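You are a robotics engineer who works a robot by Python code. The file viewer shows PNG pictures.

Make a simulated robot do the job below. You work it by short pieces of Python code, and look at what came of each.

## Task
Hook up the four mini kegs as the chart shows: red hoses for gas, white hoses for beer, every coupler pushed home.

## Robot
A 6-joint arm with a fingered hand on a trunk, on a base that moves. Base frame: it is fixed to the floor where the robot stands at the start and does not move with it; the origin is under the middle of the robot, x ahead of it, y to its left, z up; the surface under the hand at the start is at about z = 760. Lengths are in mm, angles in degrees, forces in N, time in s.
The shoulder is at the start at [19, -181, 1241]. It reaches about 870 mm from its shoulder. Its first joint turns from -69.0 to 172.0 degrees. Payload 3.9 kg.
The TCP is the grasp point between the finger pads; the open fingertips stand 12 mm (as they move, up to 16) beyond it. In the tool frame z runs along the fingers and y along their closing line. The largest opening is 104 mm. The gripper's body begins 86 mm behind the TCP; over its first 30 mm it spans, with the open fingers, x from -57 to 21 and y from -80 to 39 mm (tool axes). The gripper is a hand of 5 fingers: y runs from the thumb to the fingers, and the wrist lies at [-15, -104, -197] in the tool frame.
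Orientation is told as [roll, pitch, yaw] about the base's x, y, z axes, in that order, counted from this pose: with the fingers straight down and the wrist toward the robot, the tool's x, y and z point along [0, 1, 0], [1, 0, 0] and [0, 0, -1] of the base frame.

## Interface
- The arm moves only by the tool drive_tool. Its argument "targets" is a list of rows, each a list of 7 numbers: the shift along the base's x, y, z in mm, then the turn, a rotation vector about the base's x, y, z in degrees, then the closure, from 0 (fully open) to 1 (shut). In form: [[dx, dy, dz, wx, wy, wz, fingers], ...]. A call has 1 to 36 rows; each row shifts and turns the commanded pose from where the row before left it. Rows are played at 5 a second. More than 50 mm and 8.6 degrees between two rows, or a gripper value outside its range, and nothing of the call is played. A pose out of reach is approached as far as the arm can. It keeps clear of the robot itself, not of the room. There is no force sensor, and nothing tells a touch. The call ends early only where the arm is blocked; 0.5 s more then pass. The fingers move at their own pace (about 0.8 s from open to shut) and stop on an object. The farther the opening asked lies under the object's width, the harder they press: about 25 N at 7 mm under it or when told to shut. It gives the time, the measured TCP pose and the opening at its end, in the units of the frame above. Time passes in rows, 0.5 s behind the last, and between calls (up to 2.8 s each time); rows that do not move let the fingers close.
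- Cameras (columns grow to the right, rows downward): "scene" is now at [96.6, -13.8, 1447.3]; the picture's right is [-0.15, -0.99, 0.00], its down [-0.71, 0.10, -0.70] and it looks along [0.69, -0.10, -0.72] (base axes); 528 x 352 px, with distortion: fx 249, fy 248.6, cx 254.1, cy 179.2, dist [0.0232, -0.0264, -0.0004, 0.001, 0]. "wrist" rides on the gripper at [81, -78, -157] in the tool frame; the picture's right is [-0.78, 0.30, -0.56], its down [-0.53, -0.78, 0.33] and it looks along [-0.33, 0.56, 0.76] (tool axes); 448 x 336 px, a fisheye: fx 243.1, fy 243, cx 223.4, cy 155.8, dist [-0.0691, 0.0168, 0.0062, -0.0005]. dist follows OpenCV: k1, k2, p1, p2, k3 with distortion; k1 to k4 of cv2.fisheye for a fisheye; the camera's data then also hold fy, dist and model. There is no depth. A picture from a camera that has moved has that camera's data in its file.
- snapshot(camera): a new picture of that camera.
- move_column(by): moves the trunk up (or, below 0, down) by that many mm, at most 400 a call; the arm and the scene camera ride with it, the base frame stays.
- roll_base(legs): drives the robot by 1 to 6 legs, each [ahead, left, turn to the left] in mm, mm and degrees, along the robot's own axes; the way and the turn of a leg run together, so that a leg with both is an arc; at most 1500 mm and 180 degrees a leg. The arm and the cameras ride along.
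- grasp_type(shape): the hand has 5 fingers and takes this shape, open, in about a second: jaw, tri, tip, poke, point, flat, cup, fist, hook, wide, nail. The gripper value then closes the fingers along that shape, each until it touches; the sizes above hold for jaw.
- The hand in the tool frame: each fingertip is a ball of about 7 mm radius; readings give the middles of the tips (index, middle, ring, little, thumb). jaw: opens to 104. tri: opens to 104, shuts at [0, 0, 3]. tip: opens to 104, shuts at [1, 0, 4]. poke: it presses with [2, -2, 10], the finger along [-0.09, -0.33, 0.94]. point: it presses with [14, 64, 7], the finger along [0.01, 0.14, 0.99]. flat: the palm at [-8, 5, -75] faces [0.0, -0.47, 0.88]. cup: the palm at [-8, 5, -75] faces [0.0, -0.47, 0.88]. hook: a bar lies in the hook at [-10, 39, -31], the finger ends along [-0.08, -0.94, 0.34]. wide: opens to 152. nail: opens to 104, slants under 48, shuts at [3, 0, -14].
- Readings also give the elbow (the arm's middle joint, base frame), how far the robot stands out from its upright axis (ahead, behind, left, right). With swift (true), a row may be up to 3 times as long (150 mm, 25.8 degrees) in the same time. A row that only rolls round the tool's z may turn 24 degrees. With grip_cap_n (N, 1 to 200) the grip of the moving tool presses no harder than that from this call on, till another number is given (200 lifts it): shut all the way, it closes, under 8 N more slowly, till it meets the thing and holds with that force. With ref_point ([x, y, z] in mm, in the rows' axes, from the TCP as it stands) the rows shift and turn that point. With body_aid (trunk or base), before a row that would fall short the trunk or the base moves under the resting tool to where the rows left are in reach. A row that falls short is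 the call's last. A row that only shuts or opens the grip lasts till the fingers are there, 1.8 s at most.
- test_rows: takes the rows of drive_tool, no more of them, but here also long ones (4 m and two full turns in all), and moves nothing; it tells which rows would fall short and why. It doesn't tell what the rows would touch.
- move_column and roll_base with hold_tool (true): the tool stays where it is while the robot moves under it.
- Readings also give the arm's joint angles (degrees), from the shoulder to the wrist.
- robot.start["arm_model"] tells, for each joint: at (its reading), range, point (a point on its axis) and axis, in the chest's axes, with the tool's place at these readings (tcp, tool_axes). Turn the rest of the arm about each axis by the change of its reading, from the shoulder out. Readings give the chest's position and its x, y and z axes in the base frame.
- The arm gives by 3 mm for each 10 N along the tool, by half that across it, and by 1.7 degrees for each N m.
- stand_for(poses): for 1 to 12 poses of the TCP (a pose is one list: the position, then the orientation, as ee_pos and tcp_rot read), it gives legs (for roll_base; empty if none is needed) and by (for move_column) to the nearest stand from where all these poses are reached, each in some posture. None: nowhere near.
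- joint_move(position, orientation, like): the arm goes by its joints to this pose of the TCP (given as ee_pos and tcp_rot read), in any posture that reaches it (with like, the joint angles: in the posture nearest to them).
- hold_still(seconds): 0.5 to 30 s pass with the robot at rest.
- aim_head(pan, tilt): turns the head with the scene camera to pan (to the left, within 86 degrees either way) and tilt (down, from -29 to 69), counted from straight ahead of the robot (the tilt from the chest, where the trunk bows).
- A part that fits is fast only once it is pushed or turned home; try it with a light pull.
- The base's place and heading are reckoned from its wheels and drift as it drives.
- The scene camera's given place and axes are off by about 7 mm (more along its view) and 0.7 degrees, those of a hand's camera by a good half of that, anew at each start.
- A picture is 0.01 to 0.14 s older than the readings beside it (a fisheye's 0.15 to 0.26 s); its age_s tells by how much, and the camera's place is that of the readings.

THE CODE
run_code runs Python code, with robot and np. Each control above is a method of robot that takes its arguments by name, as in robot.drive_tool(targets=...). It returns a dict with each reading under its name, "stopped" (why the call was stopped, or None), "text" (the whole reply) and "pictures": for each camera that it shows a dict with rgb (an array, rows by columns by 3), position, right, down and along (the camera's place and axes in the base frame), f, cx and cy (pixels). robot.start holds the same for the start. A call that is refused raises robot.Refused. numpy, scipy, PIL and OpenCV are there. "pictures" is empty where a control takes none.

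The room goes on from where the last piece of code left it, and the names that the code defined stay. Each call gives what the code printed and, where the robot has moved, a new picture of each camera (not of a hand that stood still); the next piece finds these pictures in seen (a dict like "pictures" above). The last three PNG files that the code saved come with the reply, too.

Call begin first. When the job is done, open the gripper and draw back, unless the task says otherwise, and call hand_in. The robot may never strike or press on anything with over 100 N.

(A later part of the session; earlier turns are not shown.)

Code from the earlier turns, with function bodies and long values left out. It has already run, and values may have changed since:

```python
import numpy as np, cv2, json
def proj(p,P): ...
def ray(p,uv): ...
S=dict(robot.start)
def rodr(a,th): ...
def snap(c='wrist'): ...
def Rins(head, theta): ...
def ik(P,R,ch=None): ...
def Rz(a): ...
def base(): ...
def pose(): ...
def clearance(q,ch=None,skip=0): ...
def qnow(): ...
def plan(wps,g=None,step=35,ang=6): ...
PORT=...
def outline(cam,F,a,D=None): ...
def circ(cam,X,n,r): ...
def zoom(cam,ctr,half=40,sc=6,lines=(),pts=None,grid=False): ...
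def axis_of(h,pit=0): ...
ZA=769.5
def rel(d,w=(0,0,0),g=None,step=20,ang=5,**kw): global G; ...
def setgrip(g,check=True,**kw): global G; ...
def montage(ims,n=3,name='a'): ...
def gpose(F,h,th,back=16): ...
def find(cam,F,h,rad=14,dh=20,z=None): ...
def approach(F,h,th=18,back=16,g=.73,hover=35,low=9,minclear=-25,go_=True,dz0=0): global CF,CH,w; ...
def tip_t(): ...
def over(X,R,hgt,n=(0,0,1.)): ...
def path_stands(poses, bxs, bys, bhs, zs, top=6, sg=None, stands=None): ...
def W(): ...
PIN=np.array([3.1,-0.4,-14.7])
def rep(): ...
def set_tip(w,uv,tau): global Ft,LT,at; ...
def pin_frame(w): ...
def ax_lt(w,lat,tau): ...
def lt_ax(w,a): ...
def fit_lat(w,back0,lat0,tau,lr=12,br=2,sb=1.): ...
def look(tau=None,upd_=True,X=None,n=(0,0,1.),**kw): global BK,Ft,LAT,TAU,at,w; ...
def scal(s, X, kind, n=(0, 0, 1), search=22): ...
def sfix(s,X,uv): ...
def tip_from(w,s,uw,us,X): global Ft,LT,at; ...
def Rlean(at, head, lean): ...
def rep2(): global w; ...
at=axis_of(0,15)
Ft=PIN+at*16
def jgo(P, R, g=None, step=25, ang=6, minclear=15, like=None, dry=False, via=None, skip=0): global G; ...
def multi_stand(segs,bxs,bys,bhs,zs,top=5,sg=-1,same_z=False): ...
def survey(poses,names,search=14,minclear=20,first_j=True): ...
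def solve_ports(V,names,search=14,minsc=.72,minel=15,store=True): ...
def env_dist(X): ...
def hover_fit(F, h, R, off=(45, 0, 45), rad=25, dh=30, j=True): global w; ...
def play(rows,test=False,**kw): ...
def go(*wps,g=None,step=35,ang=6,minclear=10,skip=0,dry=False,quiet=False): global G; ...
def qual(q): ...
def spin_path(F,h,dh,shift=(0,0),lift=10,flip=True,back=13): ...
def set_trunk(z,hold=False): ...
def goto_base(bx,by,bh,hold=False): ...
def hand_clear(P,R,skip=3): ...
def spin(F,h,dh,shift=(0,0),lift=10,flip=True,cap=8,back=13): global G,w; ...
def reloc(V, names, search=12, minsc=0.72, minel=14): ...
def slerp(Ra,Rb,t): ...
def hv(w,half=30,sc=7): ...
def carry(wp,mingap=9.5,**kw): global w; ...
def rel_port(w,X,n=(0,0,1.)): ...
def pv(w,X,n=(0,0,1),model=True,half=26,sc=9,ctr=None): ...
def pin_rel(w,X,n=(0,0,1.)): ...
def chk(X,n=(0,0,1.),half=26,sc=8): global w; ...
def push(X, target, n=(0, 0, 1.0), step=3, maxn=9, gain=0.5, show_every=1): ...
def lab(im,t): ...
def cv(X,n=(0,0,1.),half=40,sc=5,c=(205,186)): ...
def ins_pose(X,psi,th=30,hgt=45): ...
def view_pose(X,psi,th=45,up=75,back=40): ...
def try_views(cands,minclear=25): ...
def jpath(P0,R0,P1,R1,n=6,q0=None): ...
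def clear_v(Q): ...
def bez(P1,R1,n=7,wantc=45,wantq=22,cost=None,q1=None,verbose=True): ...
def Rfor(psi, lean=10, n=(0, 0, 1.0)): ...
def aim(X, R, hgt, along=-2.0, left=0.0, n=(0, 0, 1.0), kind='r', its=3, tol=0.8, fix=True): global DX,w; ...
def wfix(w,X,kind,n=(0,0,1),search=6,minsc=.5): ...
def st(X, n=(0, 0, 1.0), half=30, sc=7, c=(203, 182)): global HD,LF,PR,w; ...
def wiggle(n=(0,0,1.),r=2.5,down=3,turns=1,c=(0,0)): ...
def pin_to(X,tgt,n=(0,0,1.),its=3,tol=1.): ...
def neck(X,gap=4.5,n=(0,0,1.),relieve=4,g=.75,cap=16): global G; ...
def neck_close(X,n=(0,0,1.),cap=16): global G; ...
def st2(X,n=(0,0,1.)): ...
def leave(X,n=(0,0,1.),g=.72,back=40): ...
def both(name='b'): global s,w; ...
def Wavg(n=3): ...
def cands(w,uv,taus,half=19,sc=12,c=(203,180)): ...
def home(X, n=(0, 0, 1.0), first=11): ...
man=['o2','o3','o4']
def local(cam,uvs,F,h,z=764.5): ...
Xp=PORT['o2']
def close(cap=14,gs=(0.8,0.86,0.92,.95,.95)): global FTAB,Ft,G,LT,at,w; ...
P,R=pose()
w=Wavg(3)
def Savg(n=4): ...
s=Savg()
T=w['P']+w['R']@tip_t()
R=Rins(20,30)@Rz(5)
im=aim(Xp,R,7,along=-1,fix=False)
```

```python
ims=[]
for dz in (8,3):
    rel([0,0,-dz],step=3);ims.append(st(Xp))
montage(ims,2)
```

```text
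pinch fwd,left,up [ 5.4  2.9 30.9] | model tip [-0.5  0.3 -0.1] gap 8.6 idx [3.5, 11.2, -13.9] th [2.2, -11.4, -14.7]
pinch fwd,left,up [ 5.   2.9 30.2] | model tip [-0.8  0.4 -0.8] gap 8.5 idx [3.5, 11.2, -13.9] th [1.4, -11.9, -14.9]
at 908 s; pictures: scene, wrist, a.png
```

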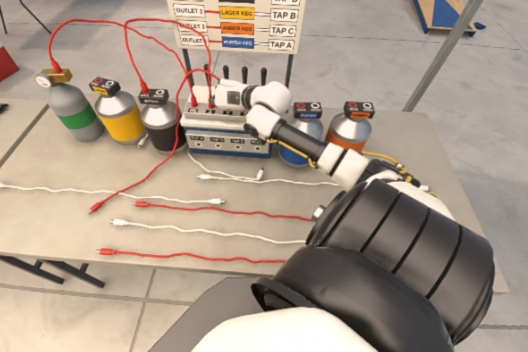

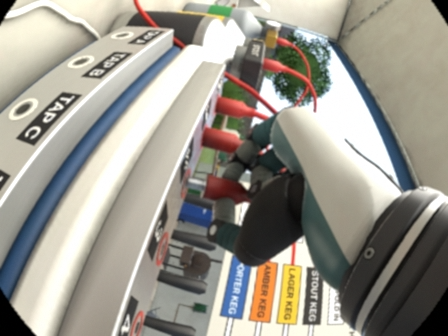

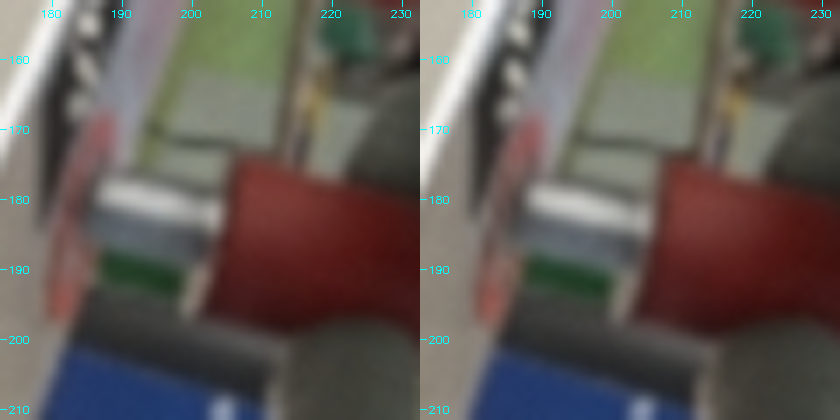

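```python
rel([0,0,10],step=4);ims=[st(Xp)]
los=Xp-w['position'];los[2]=0;los/=np.linalg.norm(los);print(los@HD,los@LF)
aim(Xp,pose()[1],4,along=-.8-3.5*(los@HD),left=.2-3.5*(los@LF),fix=False,tol=.7)
for dz in (7,3):
    rel([0,0,-dz],step=3);ims.append(st(Xp))
montage(ims,3)
```

```text
pinch fwd,left,up [ 6.3  3.1 35.5] | model tip [0.4 0.5 4.5] gap 8.5 idx [3.5, 11.2, -13.9] th [2.4, -11.3, -14.7]
0.9229955295989399 0.38481067077248793
   tip err fwd -4.6 left -1.6 up -0.5
   tip err fwd 0.5 left -0.1 up -2.3
   tip err fwd 0.6 left -0.2 up 1.7
pinch fwd,left,up [ 1.8  1.2 31.1] | model tip [-3.9 -1.4  0.1] gap 8.6 idx [3.5, 11.2, -13.9] th [1.8, -11.5, -15.0]
pinch fwd,left,up [ 3.2  2.2 30.1] | model tip [-2.6 -0.4 -0.9] gap 8.7 idx [3.5, 11.2, -13.9] th [1.2, -12.0, -14.7]
at 915 s; pictures: scene, wrist, a.png
```

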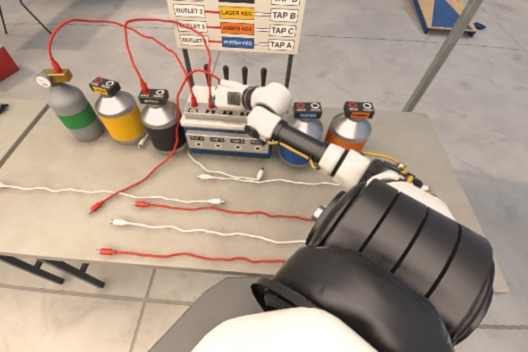

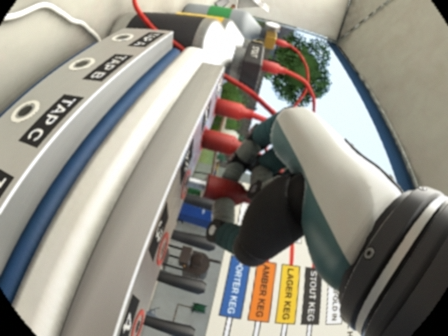

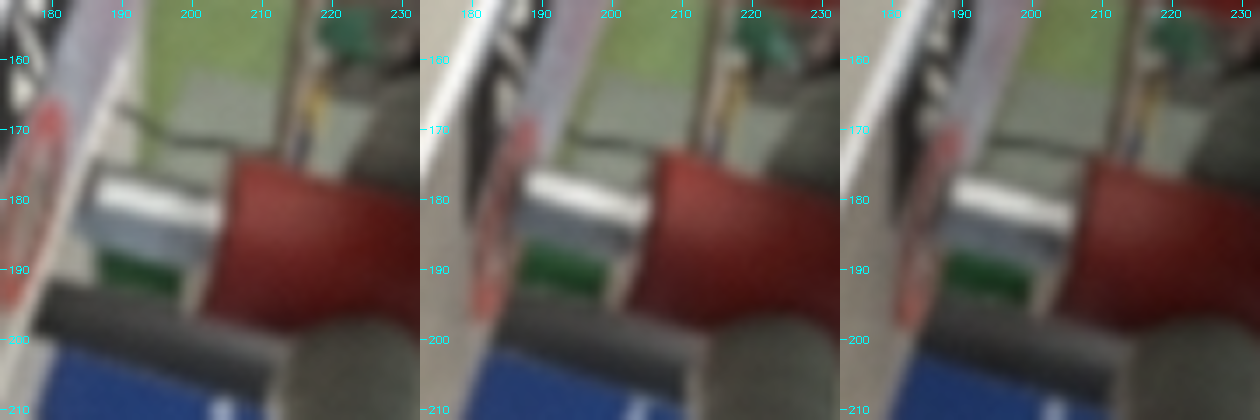

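```python
rel([0,0,13],step=4);st(Xp);w=Wavg(3);DX=wfix(w,Xp,'r')['P']-w['P']
montage(cands(w,(184.3,180.7),(0,6),c=(200,184),half=22,sc=10),3)
```

```text
pinch fwd,left,up [ 0.7  0.  37.6] | model tip [-5.1 -2.6  6.6] gap 8.6 idx [3.5, 11.2, -13.9] th [4.0, -12.4, -15.7]
   wrist ring [177.1 180.3] 0.66 [-0.4  0.5  0.1]
L 31.2 yaw -8.3 pitch 20.5
L 31.4 yaw -10.6 pitch 14.9
at 918 s; pictures: scene, wrist, a.png
```

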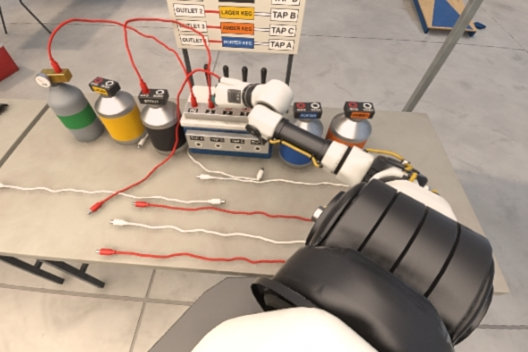

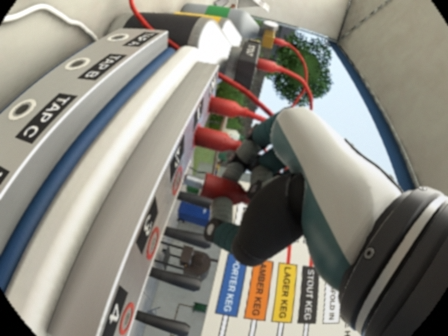

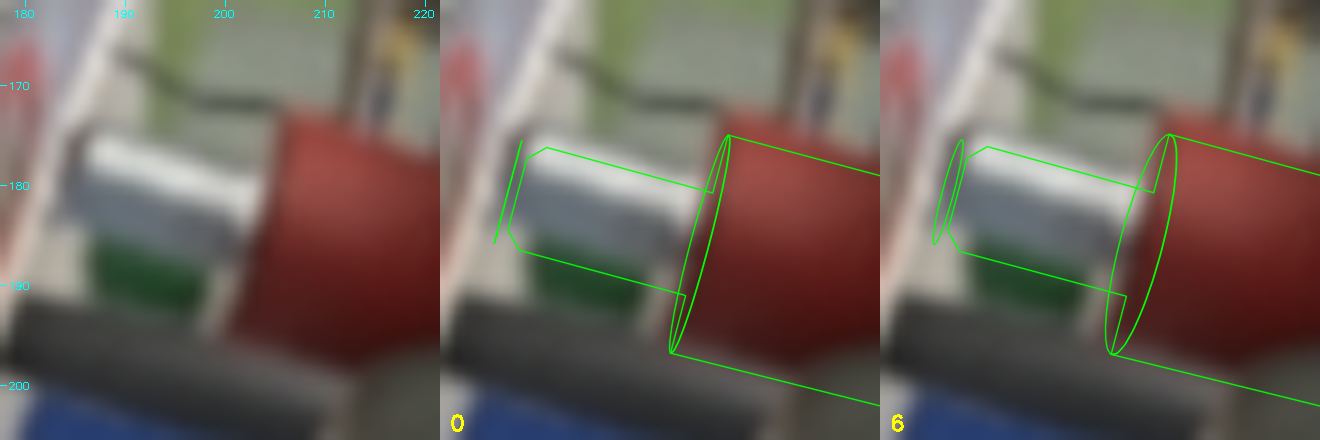

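```python
set_tip(w,(184.3,179.0),0)
dcam=w['R'].T@ray(w,(184.3,179.0))[0];Ft=Ft-dcam*2.5
def land(X,along=-1.5,left=0,n=(0,0,1.),h=5,steps=(6,3)):
    n=np.array(n,float);aim(X,pose()[1],h+4,along=along,left=left,n=n,fix=False,its=1,tol=.5)
    aim(X,pose()[1],h,along=along,left=left,n=n,fix=False,its=2,tol=.6);ims=[]
    for dz in steps:
        rel(-n*dz,step=3);ims.append(st(X,n))
    return ims
ims=land(Xp,-1.5);montage(ims,2)
```

```text
L 31.6 yaw -6.2 pitch 19.6
   tip err fwd 6.0 left 0.8 up 2.6
   tip err fwd -0.6 left -1.4 up 0.6
   tip err fwd -0.6 left -1.4 up -3.4
   tip err fwd -0.9 left -0.1 up 0.2
   tip err fwd -0.1 left 0.8 up 0.8
pinch fwd,left,up [ 5.7  1.5 29. ] | model tip [-2.2  0.1 -1.6] gap 8.7 idx [2.9, 11.1, -13.7] th [1.9, -12.6, -15.2]
pinch fwd,left,up [ 6.   1.5 28.5] | model tip [-1.9  0.2 -2.2] gap 8.4 idx [2.5, 11.3, -13.4] th [1.9, -12.6, -15.2]
at 925 s; pictures: scene, wrist, a.png
```

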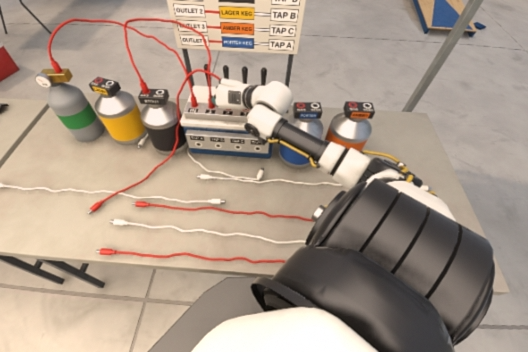

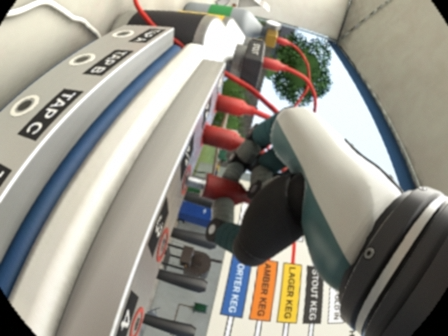

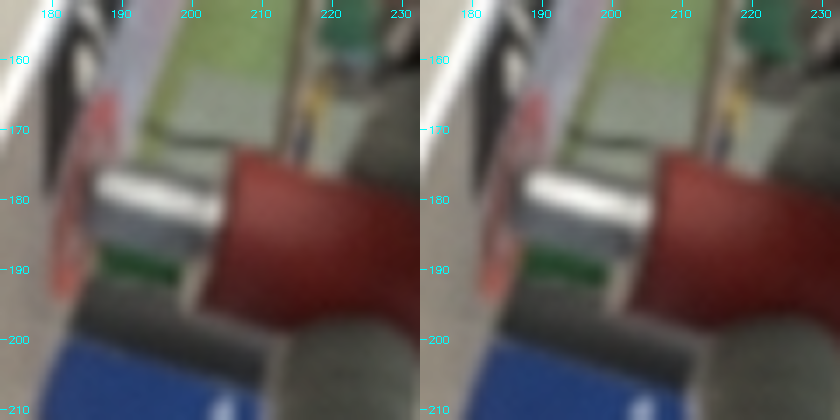

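```python
ims=[]
rel(-HD*2.5-LF*.7+[0,0,-.5],step=1.5);ims.append(st(Xp))
rel(-HD*1.5+[0,0,-1.5],step=1.5);ims.append(st(Xp))
montage(ims,2)
```

```text
pinch fwd,left,up [ 2.4  0.4 28.6] | model tip [-5.3 -1.  -2. ] gap 8.4 idx [2.5, 11.3, -13.4] th [1.9, -12.6, -15.2]
pinch fwd,left,up [ 1.9  1.1 28.2] | model tip [-5.8 -0.3 -2.5] gap 7.7 idx [4.3, 10.5, -13.0] th [-0.3, -10.0, -15.1]
at 928 s; pictures: scene, wrist, a.png
```

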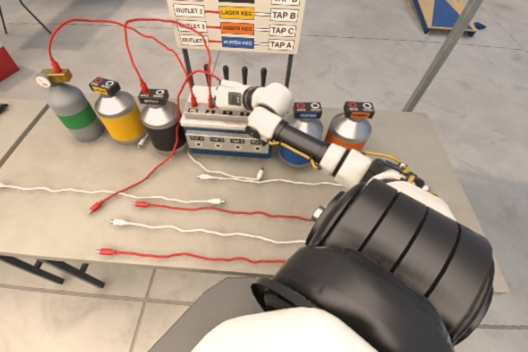

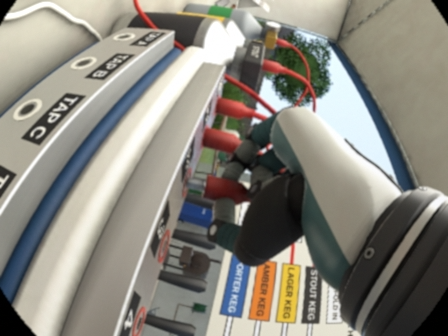

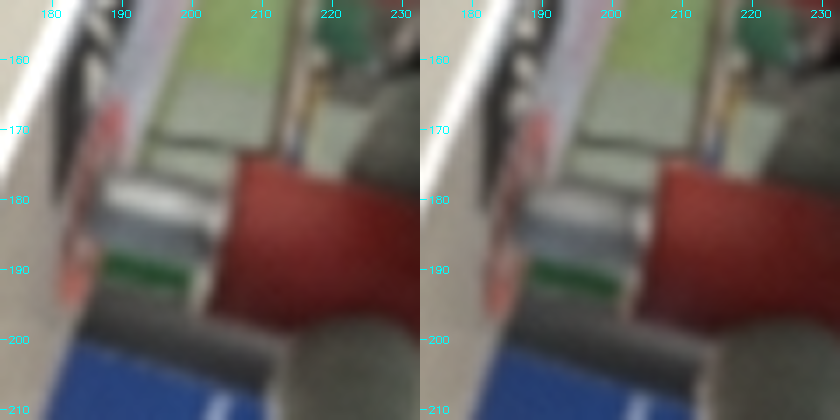

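```python
rel(HD*3.5+[0,0,1],step=1.5);st(Xp)
rel([0,0,14],step=4);st(Xp)
R0=pose()[1];R=Rins(20,39)@Rz(5)
go((over(Xp,R,7),R),step=6,ang=2,skip=3,minclear=0)
w=Wavg(3);s=Savg(5);print(S['finger_gap'])
T=w['P']+w['R']@tip_t()
montage([zoom(s,proj(s,T)[0],15,14,(),None,True),hv(w),zoom(s,proj(s,T)[0],15,14,[circ(s,PORT[k],(0,0,1),11.5) for k in man],[proj(s,T)[0]],True)],3)
```

```text
pinch fwd,left,up [ 5.1  0.3 27.5] | model tip [-2.7 -1.  -3.1] gap 7.6 idx [4.3, 10.8, -14.2] th [0.3, -10.2, -15.6]
pinch fwd,left,up [ 6.   0.5 39.2] | model tip [-1.8 -0.9  8.6] gap 7.5 idx [3.4, 9.7, -14.5] th [1.3, -11.1, -15.3]
go 60 {'ok': False, 'at': array([ 879., -290.,  982.]), 'q': array([  41.,   47.,    0.,   63.,   70., -100., -172.]), 'e': np.float64(108.40130999284993)}
Traceback (most recent call last):
  File "code187", line 4, in <module>
    go((over(Xp,R,7),R),step=6,ang=2,skip=3,minclear=0)
    ~~^^^^^^^^^^^^^^^^^^^^^^^^^^^^^^^^^^^^^^^^^^^^^^^^^
  File "code103", line 20, in go
    assert pc['ok'] and pc['clear'][0]>=minclear,pc
           ^^^^^^^^^^^^^^^^^^^^^^^^^^^^^^^^^^^^^
AssertionError: {'ok': False, 'at': array([ 879., -290.,  982.]), 'q': array([  41.,   47.,    0.,   63.,   70., -100., -172.]), 'e': np.float64(108.40130999284993)}
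at 931 s; pictures: scene, wrist
```

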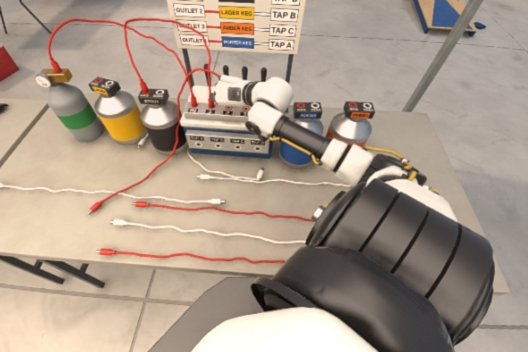

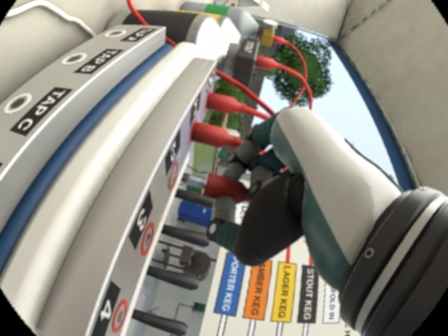

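```python
R0=np.array([[0,1,0],[1,0,0],[0,0,-1.]])
print(pose()[1].round(2),(Rins(20,30)@Rz(5)).round(2))
assert np.abs(pose()[1]-Rins(20,30)@Rz(5)).max()<.05
R=Rins(20,38)@Rz(5)
go((over(Xp,R,7),R),step=6,ang=2,skip=3,minclear=0)
w=Wavg(3);s=Savg(5);print(S['finger_gap'])
T=w['P']+w['R']@tip_t()
montage([zoom(s,proj(s,T)[0],15,14,(),None,True),hv(w),zoom(s,proj(s,T)[0],15,14,[circ(s,PORT[k],(0,0,1),11.5) for k in man],[proj(s,T)[0]],True)],3)
```

```text
[[-0.5  -0.3   0.81]
 [-0.08  0.95  0.3 ]
 [-0.86  0.08 -0.5 ]] [[-0.5  -0.3   0.81]
 [-0.09  0.95  0.3 ]
 [-0.86  0.08 -0.5 ]]
go 5 {'ok': True, 'margin': 44, 'clear': (30, 'box', 5), 'dq': 4, 'q': [5, 52, 0, 98, 47, -36, -55]}
7.6
at 933 s; pictures: scene, wrist, a.png
```

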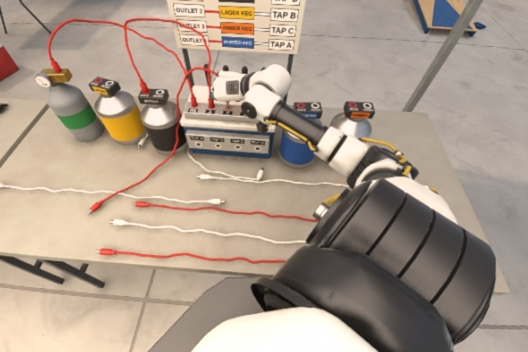

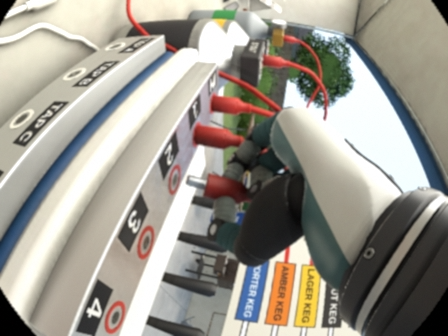

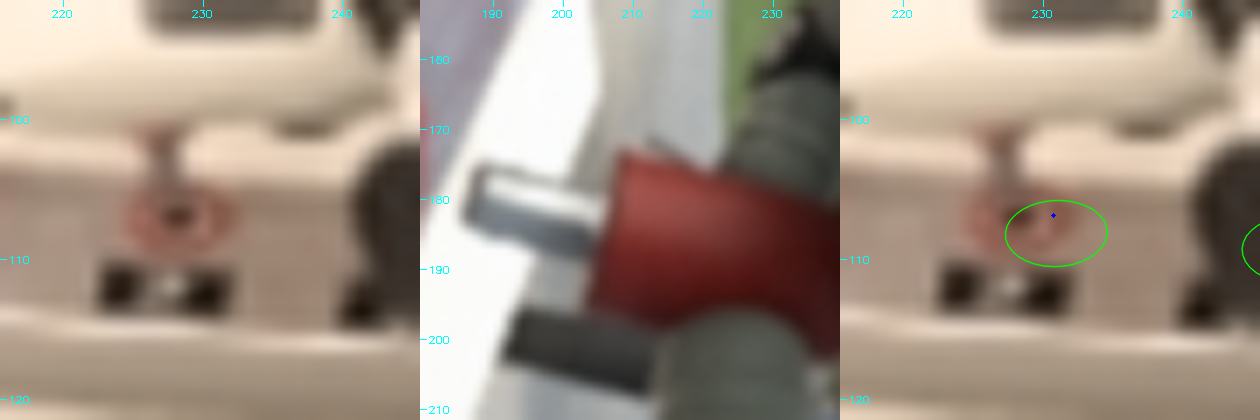

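```python
w2=wfix(w,Xp,'r');DX=w2['P']-w['P'];s2=sfix(s,Xp,(228.1,106.9))
Told=w2['P']+w2['R']@tip_t();print('old',(Told-Xp).round(1))
for us in [(227.5,104.5),(227.3,105.2),(227.5,104.9)]:
    T=tip_from(w2,s2,(186.3,179.3),us,Xp)
print(w2['R'].T@(T-w2['P'])-PIN)
montage([zoom(s,(228,104),8,40,(),None,True)],1)
```

```text
wrist ring [174.5 179.1] 0.86 [0.3 0.2 1. ]
old [-2.4 -0.3  8.1]
tip-port [-1.   1.2  9. ] res [-0.03  0.11] L 30.1 yaw -6.4 pitch 17.9 axis [-0.32 -0.14 -0.94]
tip-port [-0.7  1.5  8.8] res [ 0.08 -0.26] L 30.1 yaw -6.0 pitch 18.9 axis [-0.3  -0.13 -0.94]
tip-port [-1.3  0.9  9.1] res [ 0.02 -0.07] L 30.1 yaw -6.7 pitch 17.2 axis [-0.33 -0.15 -0.93]
[28.58111838 -3.38047124  8.91138891]
at 933 s; pictures: a.png
```

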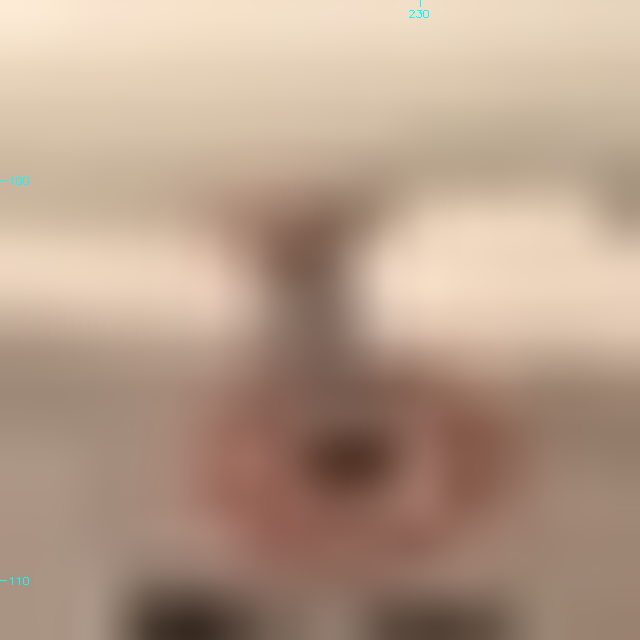

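```python
T=tip_from(w2,s2,(186.3,179.3),(227.55,104.9),Xp)
ims=land(Xp,along=-2.8,left=-.3,h=4,steps=(6,2.5))
s=Savg(3);ims.append(zoom(s,(228,104),15,14))
montage(ims,3)
```

```text
tip-port [-1.5  0.7  9.2] res [ 0.02 -0.06] L 30.1 yaw -7.0 pitch 16.7 axis [-0.33 -0.16 -0.93]
   tip err fwd -1.6 left -1.5 up -1.1
   tip err fwd -1.1 left 0.5 up 0.5
   tip err fwd -1.1 left 0.4 up -3.5
   tip err fwd -0.1 left -0.7 up -0.3
   tip err fwd -0.6 left 0.9 up 0.5
pinch fwd,left,up [ 8.4  1.2 28. ] | model tip [-2.6  0.1  0. ] gap 7.6 idx [3.4, 9.7, -14.5] th [0.2, -10.5, -16.3]
pinch fwd,left,up [ 8.6  1.4 26.2] | model tip [-2.4  0.4 -1.9] gap 7.6 idx [3.4, 9.7, -14.5] th [0.2, -10.5, -16.3]
at 939 s; pictures: scene, wrist, a.png
```

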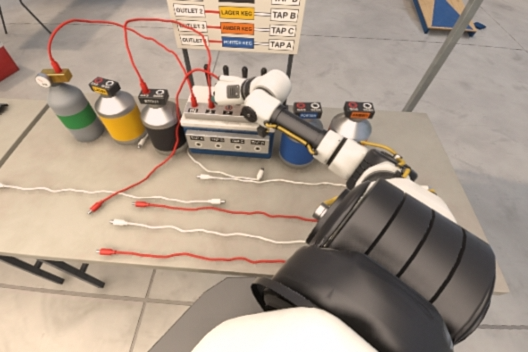

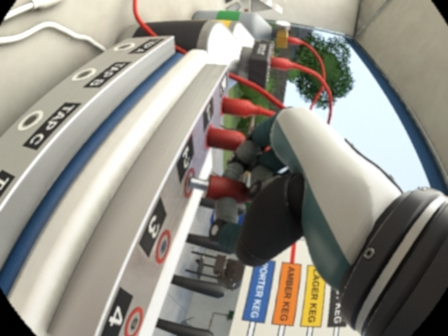

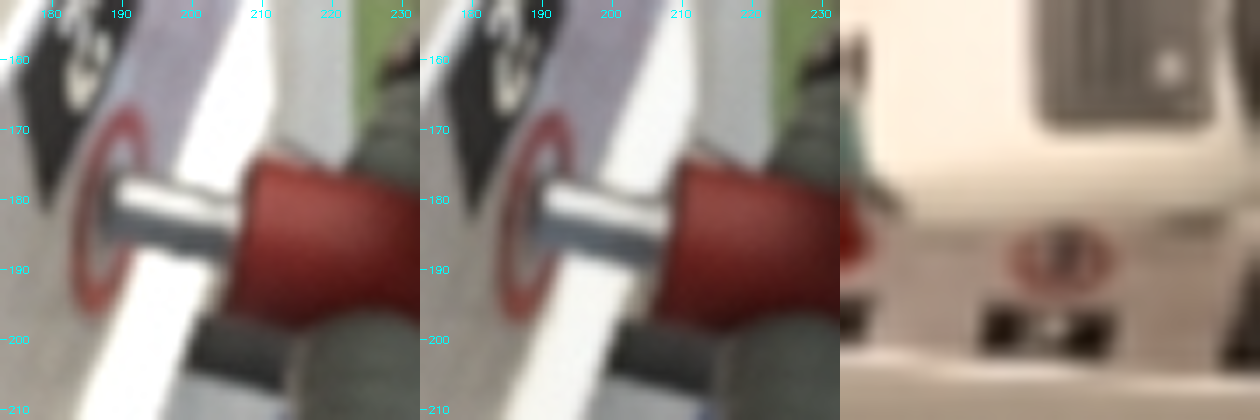

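```python
def pivot(X,deg,n=(0,0,1.),down=1.,vert=None):
    # turn the hand about the port's mouth so that the coupler gets more upright
    n=np.array(n,float);P,R=pose();a=R@at;ax=np.cross(a,-n);ax/=np.linalg.norm(ax);c=X-DX
    wp=[]
    for t in np.linspace(0,1,int(np.ceil(deg/2))+1)[1:]:
        Q=rodr(ax,np.radians(deg*t));wp.append((c+Q@(P-c)-n*down*t,Q@R))
    rows=plan(wp,step=6,ang=2.5);assert play(rows,test=True)
ims=[]
for dg,dn in ((8,1),(7,1.5),(4,2)):
    pivot(Xp,dg,down=dn);ims.append(st(Xp));print((w['R']@at).round(2),qnow().round())
montage(ims,3)
```

```text
pinch fwd,left,up [ 4.6  1.2 27.5] | model tip [-2.3  0.6 -1.8] gap 7.6 idx [2.7, 11.1, -13.4] th [0.2, -10.5, -16.3]
[-0.21 -0.1  -0.97] [ -2.  51.   0. 100.  36. -24. -51.]
pinch fwd,left,up [ 0.9  0.5 27. ] | model tip [-2.4  0.3 -3. ] gap 7.7 idx [2.7, 11.1, -13.4] th [-0.9, -10.7, -15.8]
[-0.1  -0.05 -0.99] [ -4.  48.   0.  98.  25. -16. -47.]
pinch fwd,left,up [-1.1 -0.9 21.1] | model tip [-2.5 -1.2 -9. ] gap 6.5 idx [3.2, 9.7, -13.8] th [2.1, -11.0, -16.1]
[-0.04 -0.02 -1.  ] [ -5.  46.   0.  96.  16. -11. -43.]
at 944 s; pictures: scene, wrist, a.png
```

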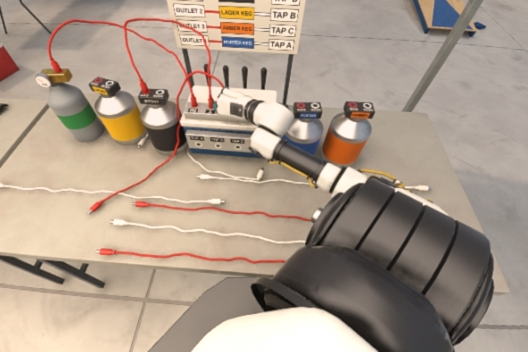

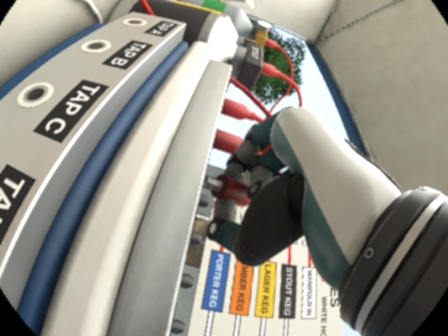

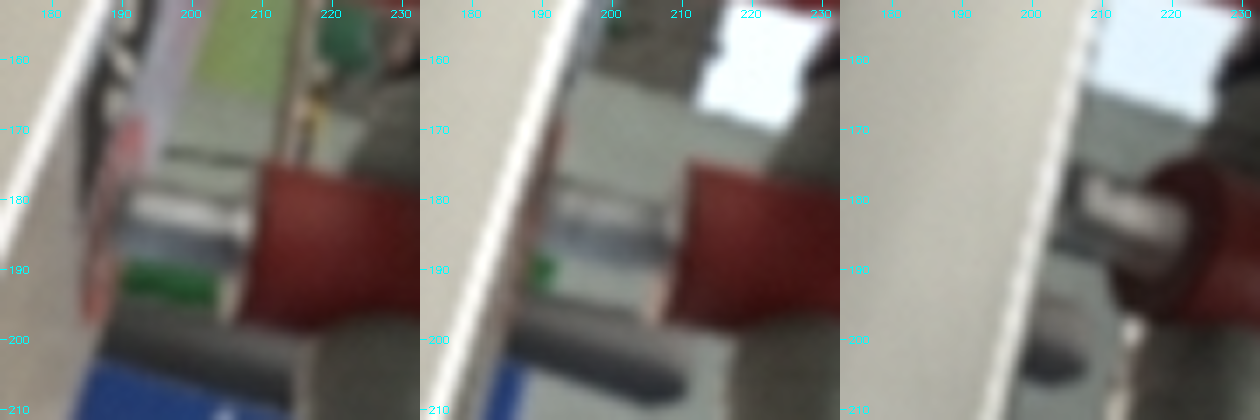

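```python
w=Wavg(3);s=Savg(3)
montage([zoom(w,(225,188),36,8,(),[proj(w,w['P']+w['R']@PIN)[0],proj(w,Xp-DX)[0]],True),zoom(s,(224,96),36,8,(),None,True)],2)
print(S['fingertips'])
```

```text
[[2.9, 9.9, -14.4], [-8.2, -1.8, -58.0], [-25.3, -4.1, -64.7], [-36.4, -6.8, -70.3], [1.0, -11.4, -14.5]]
at 945 s; pictures: scene, wrist, a.png
```

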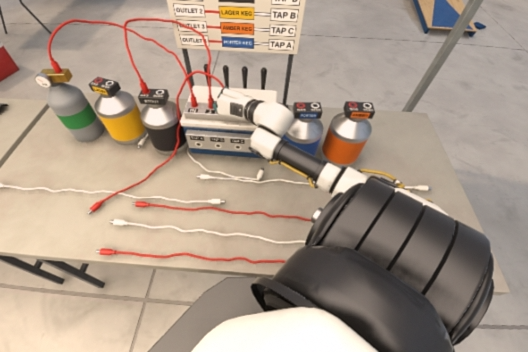

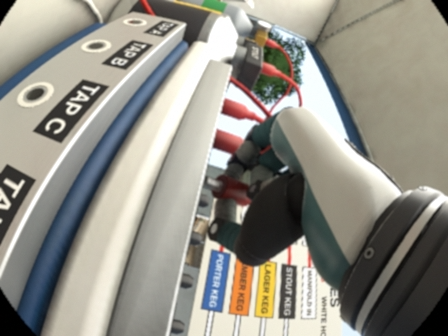

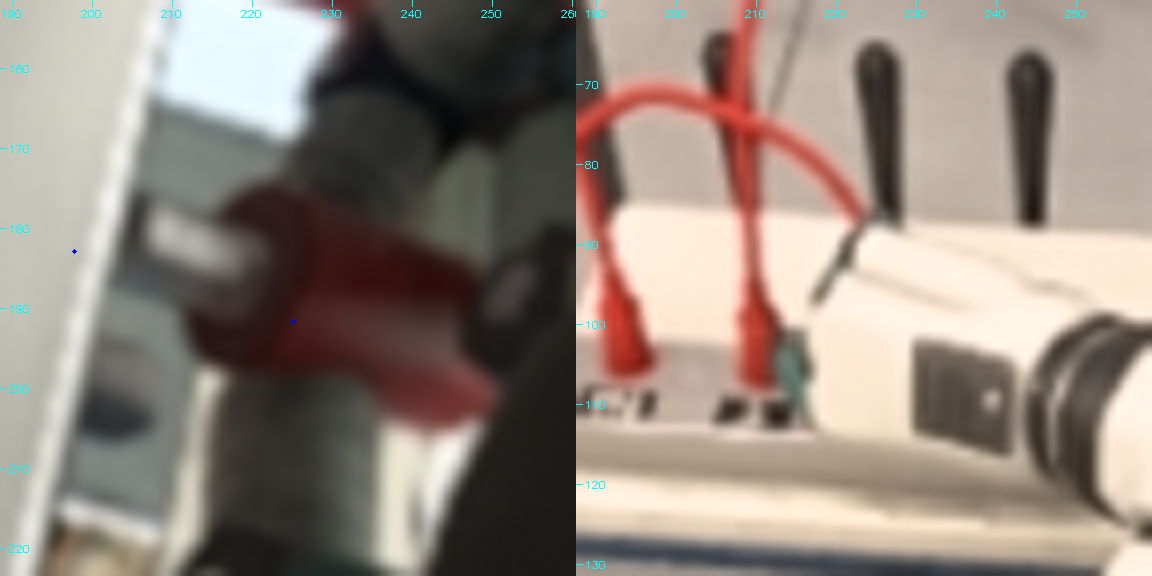

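```python
P,R=pose()
go((P+[-8,0,22],Rins(20,26)),step=5,ang=1.5,skip=3,minclear=0)
print(S['finger_gap'],qnow().round())
go((P+[-110,-20,25],Rins(20,32)),step=12,ang=2,skip=3,minclear=0)
print(S['finger_gap'],qnow().round())
Fd=np.array([640,-440,ZA]);Pd,Rd=gpose(Fd,-95,0)
WP=bez(Pd+[0,0,25],Rd,n=5)
w=W();montage([hv(w)],1)
```

```text
go 7 {'ok': True, 'margin': 40, 'clear': (14, 'box', 5), 'dq': 4, 'q': [-4, 53, 0, 104, 30, -26, -49]}
6.5 [ -5.  53.   0. 104.  28. -25. -48.]
go 9 {'ok': True, 'margin': 26, 'clear': (34, 'box', 3), 'dq': 14, 'q': [-28, 71, 0, 118, -8, -25, 7]}
Traceback (most recent call last):
  File "code193", line 4, in <module>
    go((P+[-110,-20,25],Rins(20,32)),step=12,ang=2,skip=3,minclear=0)
    ~~^^^^^^^^^^^^^^^^^^^^^^^^^^^^^^^^^^^^^^^^^^^^^^^^^^^^^^^^^^^^^^^
  File "code103", line 22, in go
    assert play(rows,test=True)
           ~~~~^^^^^^^^^^^^^^^^
  File "code103", line 7, in play
    t=robot.test_rows(targets=rr)['text'];assert t.startswith('every row'),t
                                                 ~~~~~~~~~~~~^^^^^^^^^^^^^
AssertionError: would fall short: row 9 (row 9: the arm can't take that pose from this posture; short by 5.0 mm and 0.0 degrees; the last pose is in reach with the trunk moved by 50.0 mm; with body_aid the robot looks for a place from which the rows are in reach)
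fingertips at the last pose, as now bent (base frame): [[746.0, -308.0, 996.0], [723.0, -331.0, 1029.0], [726.0, -332.0, 1047.0], [728.0, -332.0, 1059.0], [754.0, -328.0, 999.0]]
at 947 s; pictures: scene, wrist
```

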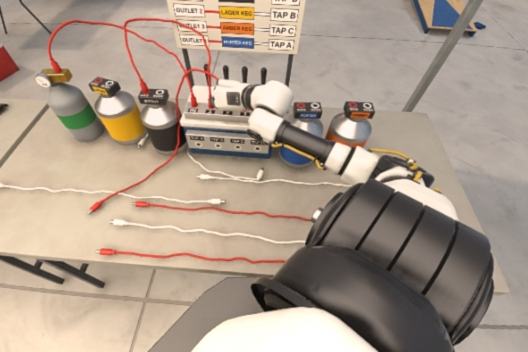

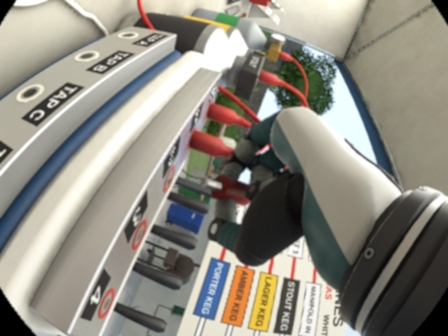

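```python
go((pose()[0]+[-15,0,20],Rins(20,28)),step=8,ang=2,skip=3,minclear=0)
set_trunk(1335,hold=True)
Fd=np.array([630,-470,ZA]);Pd,Rd=gpose(Fd,-95,3)
WP=bez(Pd+[0,0,20],Rd,n=6)
ims=carry(WP[:3],mingap=4);montage(ims,3)
```

```text
go 4 {'ok': True, 'margin': 36, 'clear': (39, 'box', 3), 'dq': 2, 'q': [-6, 57, 0, 108, 28, -28, -41]}
trunk 1336.4 None []
bez clear 19.0 qual 14.0
   [ 800. -293.  984.] x [-0.47 -0.37 -0.8 ] z [ 0.76  0.3  -0.58] [-5, 45, 0, 107, 39, -41, -65] 46.0 [38.]
   [ 761. -302.  952.] x [-0.47 -0.56 -0.69] z [ 0.66  0.29 -0.69] [-5, 45, 0, 110, 47, -52, -74] 45.0 [39.]
   [ 732. -321.  913.] x [-0.43 -0.71 -0.55] z [ 0.56  0.26 -0.79] [-5, 44, 0, 108, 55, -63, -84] 48.0 [40.]
   [ 709. -352.  866.] x [-0.37 -0.84 -0.38] z [ 0.43  0.2  -0.88] [-3, 41, 0, 101, 60, -74, -94] 61.0 [42.]
   [ 682. -396.  816.] x [-0.27 -0.94 -0.18] z [ 0.26  0.11 -0.96] [0, 38, 0, 91, 63, -88, -106] 57.0 [32.]
   [ 631. -452.  774.] x [-0.09 -0.99  0.05] z [-0.   -0.05 -1.  ] [5, 32, 0, 77, 62, -106, -118] 19.0 [14.]
[ 799. -292.  984.] 6.6 [[3.8, 9.8, -13.1], [1.0, -11.4, -14.5]]
[ 760. -301.  951.] 6.6 [[3.8, 9.8, -13.1], [1.0, -11.4, -14.5]]
[ 732. -321.  914.] 6.8 [[2.4, 9.9, -13.7], [1.4, -9.7, -15.8]]
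at 956 s; pictures: scene, wrist, a.png
```

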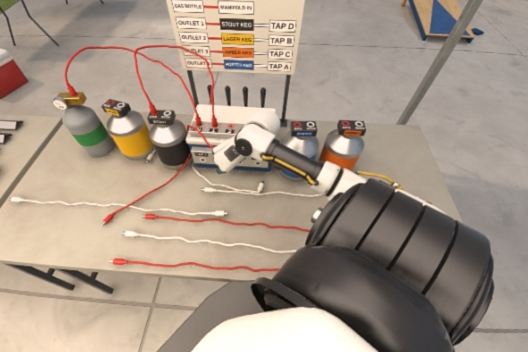

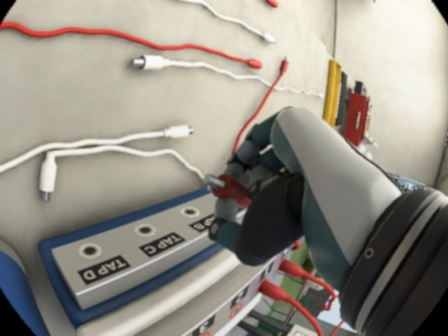

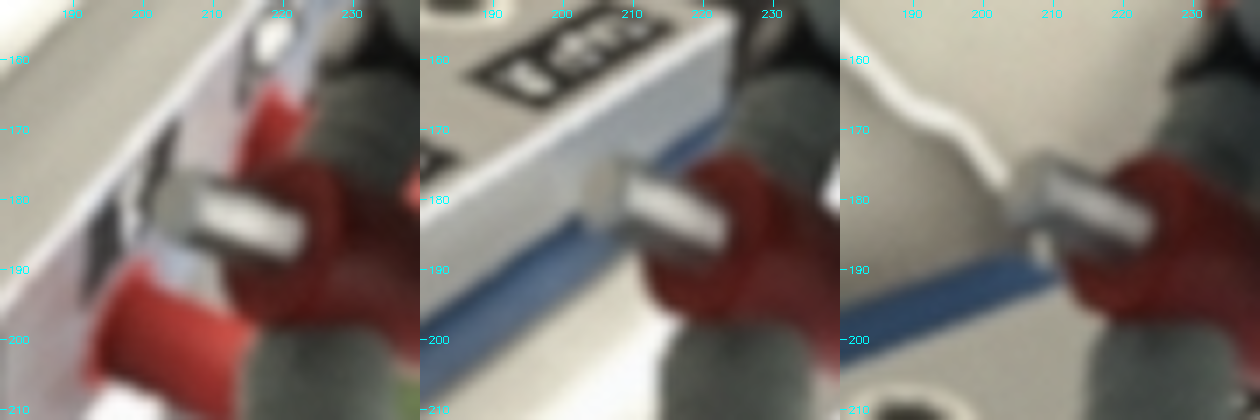

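```python
for Fd in ([655,-480],[660,-540],[665,-600]):
    for hh in (-80,-90):
        Pd,Rd=gpose(np.r_[Fd,ZA],hh,15)
        qs=[q for q in ik(Pd,Rd) if q[5]<0];print(Fd,hh,[(q.round().astype(int).tolist(),qual(q).round(),clearance(q,skip=6)) for q in qs])
Fd=np.array([660,-560,ZA]);Pd,Rd=gpose(Fd,-85,5)
WP=bez(Pd+[0,0,22],Rd,n=4)
ims=carry(WP,mingap=4);montage(ims,4)
```

```text
[655, -480] -80 [([19, 22, 0, 54, 33, -113, -137], array([7.]), (9, 'box', 12))]
[655, -480] -90 [([19, 24, 0, 53, 41, -111, -129], array([9.]), (-4, 'box', 12))]
[660, -540] -80 [([9, 28, 0, 63, 41, -113, -137], array([7.]), (10, 'box', 12))]
[660, -540] -90 [([10, 31, 0, 61, 48, -111, -129], array([9.]), (-3, 'box', 12))]
[665, -600] -80 [([1, 35, 0, 68, 48, -111, -138], array([9.]), (11, 'porter', 12))]
[665, -600] -90 [([2, 37, 0, 65, 56, -108, -131], array([12.]), (-4, 'porter', 12))]
bez clear 18.0 qual 13.0
   [ 715. -367.  887.] x [-0.31 -0.86 -0.4 ] z [ 0.5   0.21 -0.84] [-7, 46, 0, 107, 59, -72, -92] 62.0 [37.]
   [ 696. -396.  866.] x [-0.17 -0.93 -0.31] z [ 0.44  0.21 -0.87] [-10, 47, 0, 107, 63, -77, -102] 76.0 [37.]
   [ 689. -446.  828.] x [-0.05 -0.98 -0.17] z [ 0.33  0.14 -0.93] [-9, 46, 0, 99, 65, -86, -114] 66.0 [34.]
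   [ 658. -543.  776.] x [ 0.09 -0.99  0.09] z [ 0.01 -0.09 -1.  ] [-2, 40, 0, 77, 64, -107, -131] 18.0 [13.]
[ 712. -367.  888.] 6.8 [[2.4, 9.9, -13.7], [1.4, -9.7, -15.8]]
[ 696. -396.  866.] 6.9 [[2.9, 10.6, -14.0], [1.4, -9.7, -15.8]]
[ 688. -446.  828.] 7.2 [[2.7, 9.9, -13.7], [1.2, -11.4, -14.7]]
[ 657. -543.  776.] 7.6 [[4.1, 11.3, -12.2], [-1.7, -10.7, -15.8]]
at 966 s; pictures: scene, wrist, a.png
```

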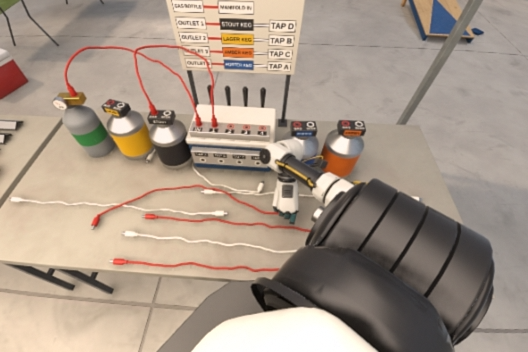

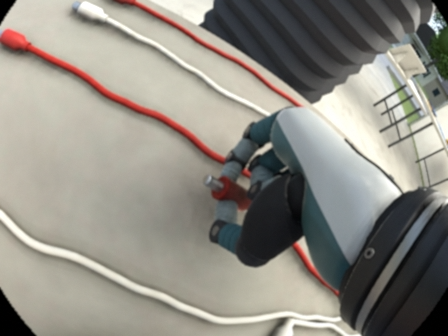

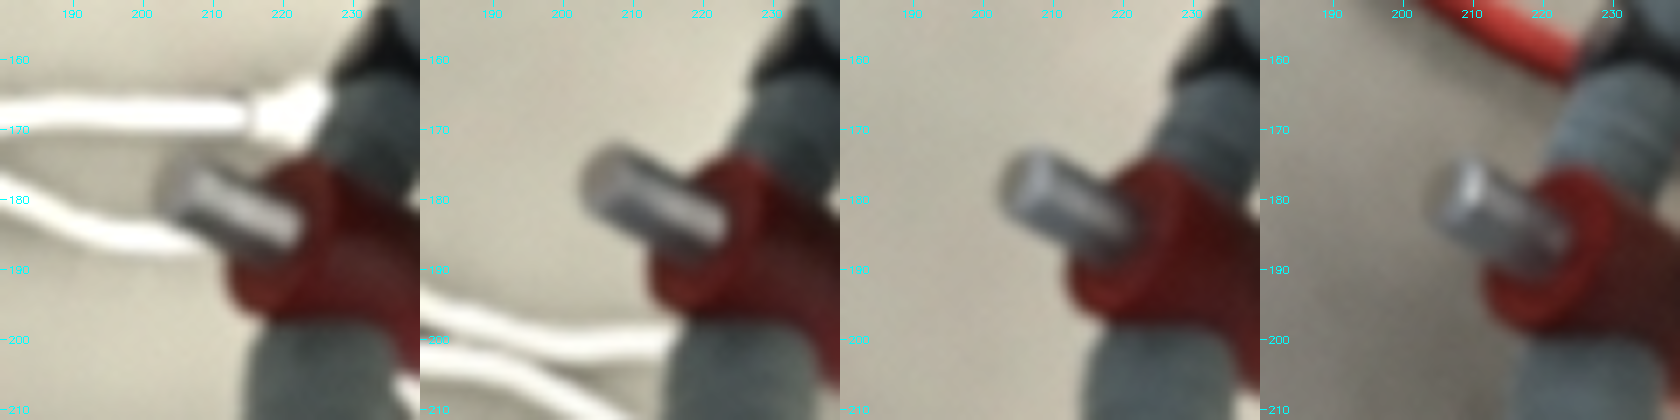

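```python
rel([0,-10,-12],step=6);setgrip(.72);rel([-5,0,45],step=12)
w=W();F,h,rms,wm=find(w,np.array([660,-562,ZA]),-85,25,35);print(F,h,rms,wm)
montage([zoom(w,proj(w,F)[0],44,5,outline(w,F,axis_of(h)))],1)
```

```text
[ 654.99073778 -567.08049533  769.5       ] -101.37127262650671 0.19244416089209834 0.9199696301115607
at 974 s; pictures: scene, wrist, a.png
```

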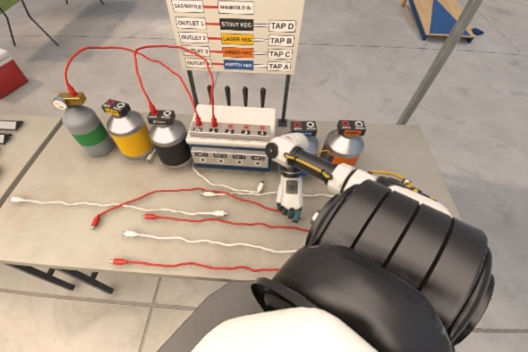

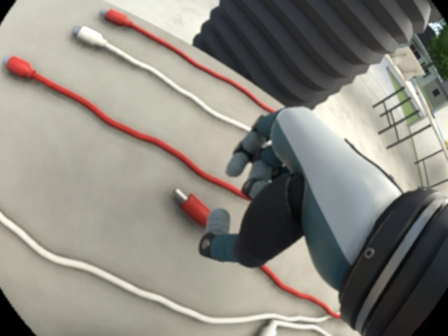

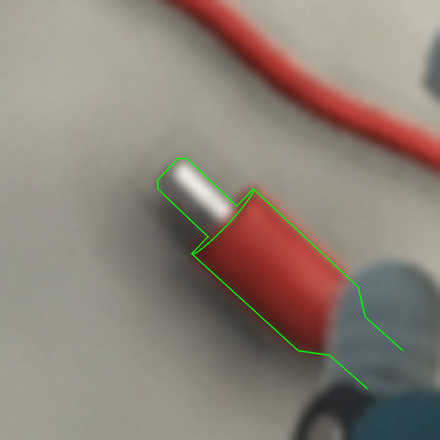

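```python
for th in (0,5):
    Pd,Rd=gpose(F,h+6,th);print([(q.round().astype(int).tolist(),qual(q).round(),clearance(q,skip=6)) for q in ik(Pd,Rd) if q[5]<0])
Pd,Rd=gpose(F,h+5,0,15)
setgrip(.73);go((Pd+[0,0,20],Rd),minclear=-5,step=15)
w=W();rel(Pd-w['P']+[0,0,-1],step=7);w=W();print(w['P']-Pd)
play([[0,0,0,0,0,0,g] for g in (0.8,0.86,0.92,.95,.95)],grip_cap_n=10);G=.95;print(S['finger_gap'])
assert S['finger_gap']>9
Fd=np.array([590,-680,ZA]);P2,R2=gpose(Fd,-78,5,15)
go((Pd+[0,0,25],Rd),(P2+[0,0,25],R2),step=16,ang=4,minclear=-8)
w=W();rel([0,0,P2[2]+2-w['P'][2]],step=7);setgrip(.72);rel([0,25,45],step=12)
w=W();F,h,rms,wm=find(w,Fd,-85,25,35);print(F,h,rms,wm)
montage([zoom(w,proj(w,F)[0],44,5,outline(w,F,axis_of(h)))],1)
```

```text
[([-5, 43, 0, 73, 74, -96, -130], array([24.]), (5, 'porter', 12))]
[([-2, 40, 0, 71, 68, -100, -127], array([20.]), (5, 'porter', 12))]
go 3 {'ok': True, 'margin': 13, 'clear': (14, 'porter', 12), 'dq': 4, 'q': [-9, 47, 0, 79, 79, -95, -126]}
[ 0.45742311 -0.87055616 -0.24805336]
14.2
go 11 {'ok': True, 'margin': 19, 'clear': (9, 'porter', 12), 'dq': 4, 'q': [-36, 57, 0, 99, 79, -86, -131]}
[ 583.71634996 -682.44922345  769.5       ] -96.48262209467862 0.25159158061889536 1.0
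at 989 s; pictures: scene, wrist, a.png
```

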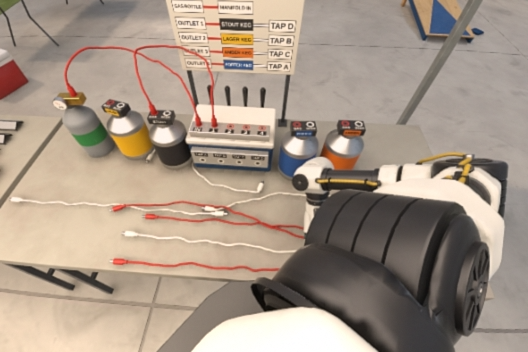

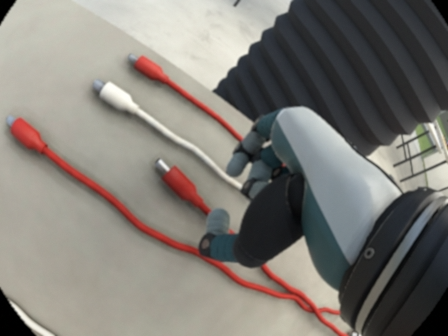

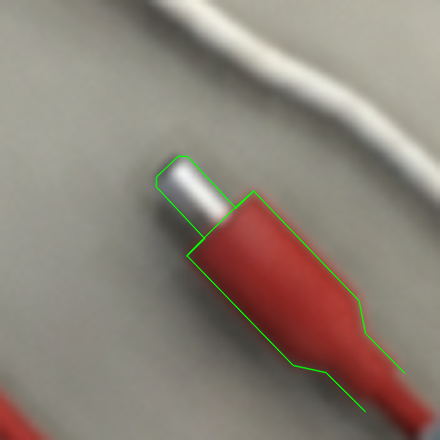

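```python
ims,ok=approach(F,h,th=18,back=17,g=.76,hover=28,dz0=-.5)
print(ok)
if ok: ims.append(close(16))
montage(ims,4)
def gcost(k=60):
    pit=np.arcsin(at[2]);nt=np.array([-np.sin(pit),0,np.cos(pit)])
    def c(p,r):
        gn=-(r@nt)[:,2];return k*(np.maximum(gn,0)**2*np.clip((p[:,2]-800)/200,0,1.2)).sum()
    return c
def gprof(WP):
    pit=np.arcsin(at[2]);nt=np.array([-np.sin(pit),0,np.cos(pit)]);print([(round(p[2]),round(-(r@nt)[2],2)) for p,r in WP])
WP=bez(*ins_pose(Xp+[-35,-10,0],16,16,62),n=8,cost=gcost());gprof(WP)
```

```text
go 4 {'ok': True, 'margin': 23, 'clear': (27, 'table', 2), 'dq': 4, 'q': [-31, 54, 0, 94, 80, -92, -111]}
  fit [ 583.4 -681.   769.5] -92.4 0.29 0.68 [ 584.4 -667.8  782.6]
  fit [ 583.  -682.3  769.5] -93.5 0.26 0.73 [ 583.5 -666.2  763.3]
  down [ 583.7 -682.1  769.5] -93.3 0.38 rest [ 0.1  0.2 -0.5] [ 0.1 -0.1  0.2]
True
  closed [ 19.2   1.6 -10.1] [ 0.95  -0.035  0.309] 0.4 L 31.3 [[3.9, 13.7, -14.3], [2.6, -13.2, -16.4]] 12.9
bez clear 28.0 qual 14.0
   [ 617. -610.  791.] x [-0.1  -0.97  0.23] z [ 0.04 -0.24 -0.97] [-22, 51, 0, 94, 76, -95, -111] 36.0 [25.]
   [ 636. -558.  801.] x [-0.15 -0.98  0.13] z [ 0.18 -0.15 -0.97] [-20, 51, 0, 99, 71, -89, -105] 44.0 [31.]
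   [ 655. -502.  804.] x [-0.22 -0.97 -0.04] z [ 0.37 -0.04 -0.93] [-20, 47, 0, 105, 60, -80, -99] 41.0 [37.]
   [ 681. -444.  820.] x [-0.29 -0.91 -0.29] z [ 0.58  0.07 -0.81] [-20, 42, 0, 110, 44, -68, -92] 49.0 [39.]
   [ 712. -392.  859.] x [-0.3  -0.77 -0.56] z [ 0.76  0.16 -0.63] [-20, 36, 0, 112, 27, -55, -83] 78.0 [37.]
   [ 743. -351.  913.] x [-0.26 -0.56 -0.79] z [ 0.88  0.2  -0.44] [-18, 33, 0, 111, 11, -41, -71] 58.0 [38.]
   [ 778. -320.  964.] x [-0.22 -0.32 -0.92] z [ 0.92  0.24 -0.3 ] [-15, 33, 0, 106, -1, -26, -55] 43.0 [26.]
   [ 838. -302. 1009.] x [-0.26 -0.08 -0.96] z [ 0.92  0.26 -0.28] [-8, 38, 0, 97, -6, -14, -35] 54.0 [14.]
[(791, np.float64(1.0)), (801, np.float64(0.96)), (804, np.float64(0.87)), (820, np.float64(0.68)), (859, np.float64(0.43)), (913, np.float64(0.17)), (964, np.float64(0.0)), (1009, np.float64(-0.03))]
at 997 s; pictures: scene, wrist, a.png
```

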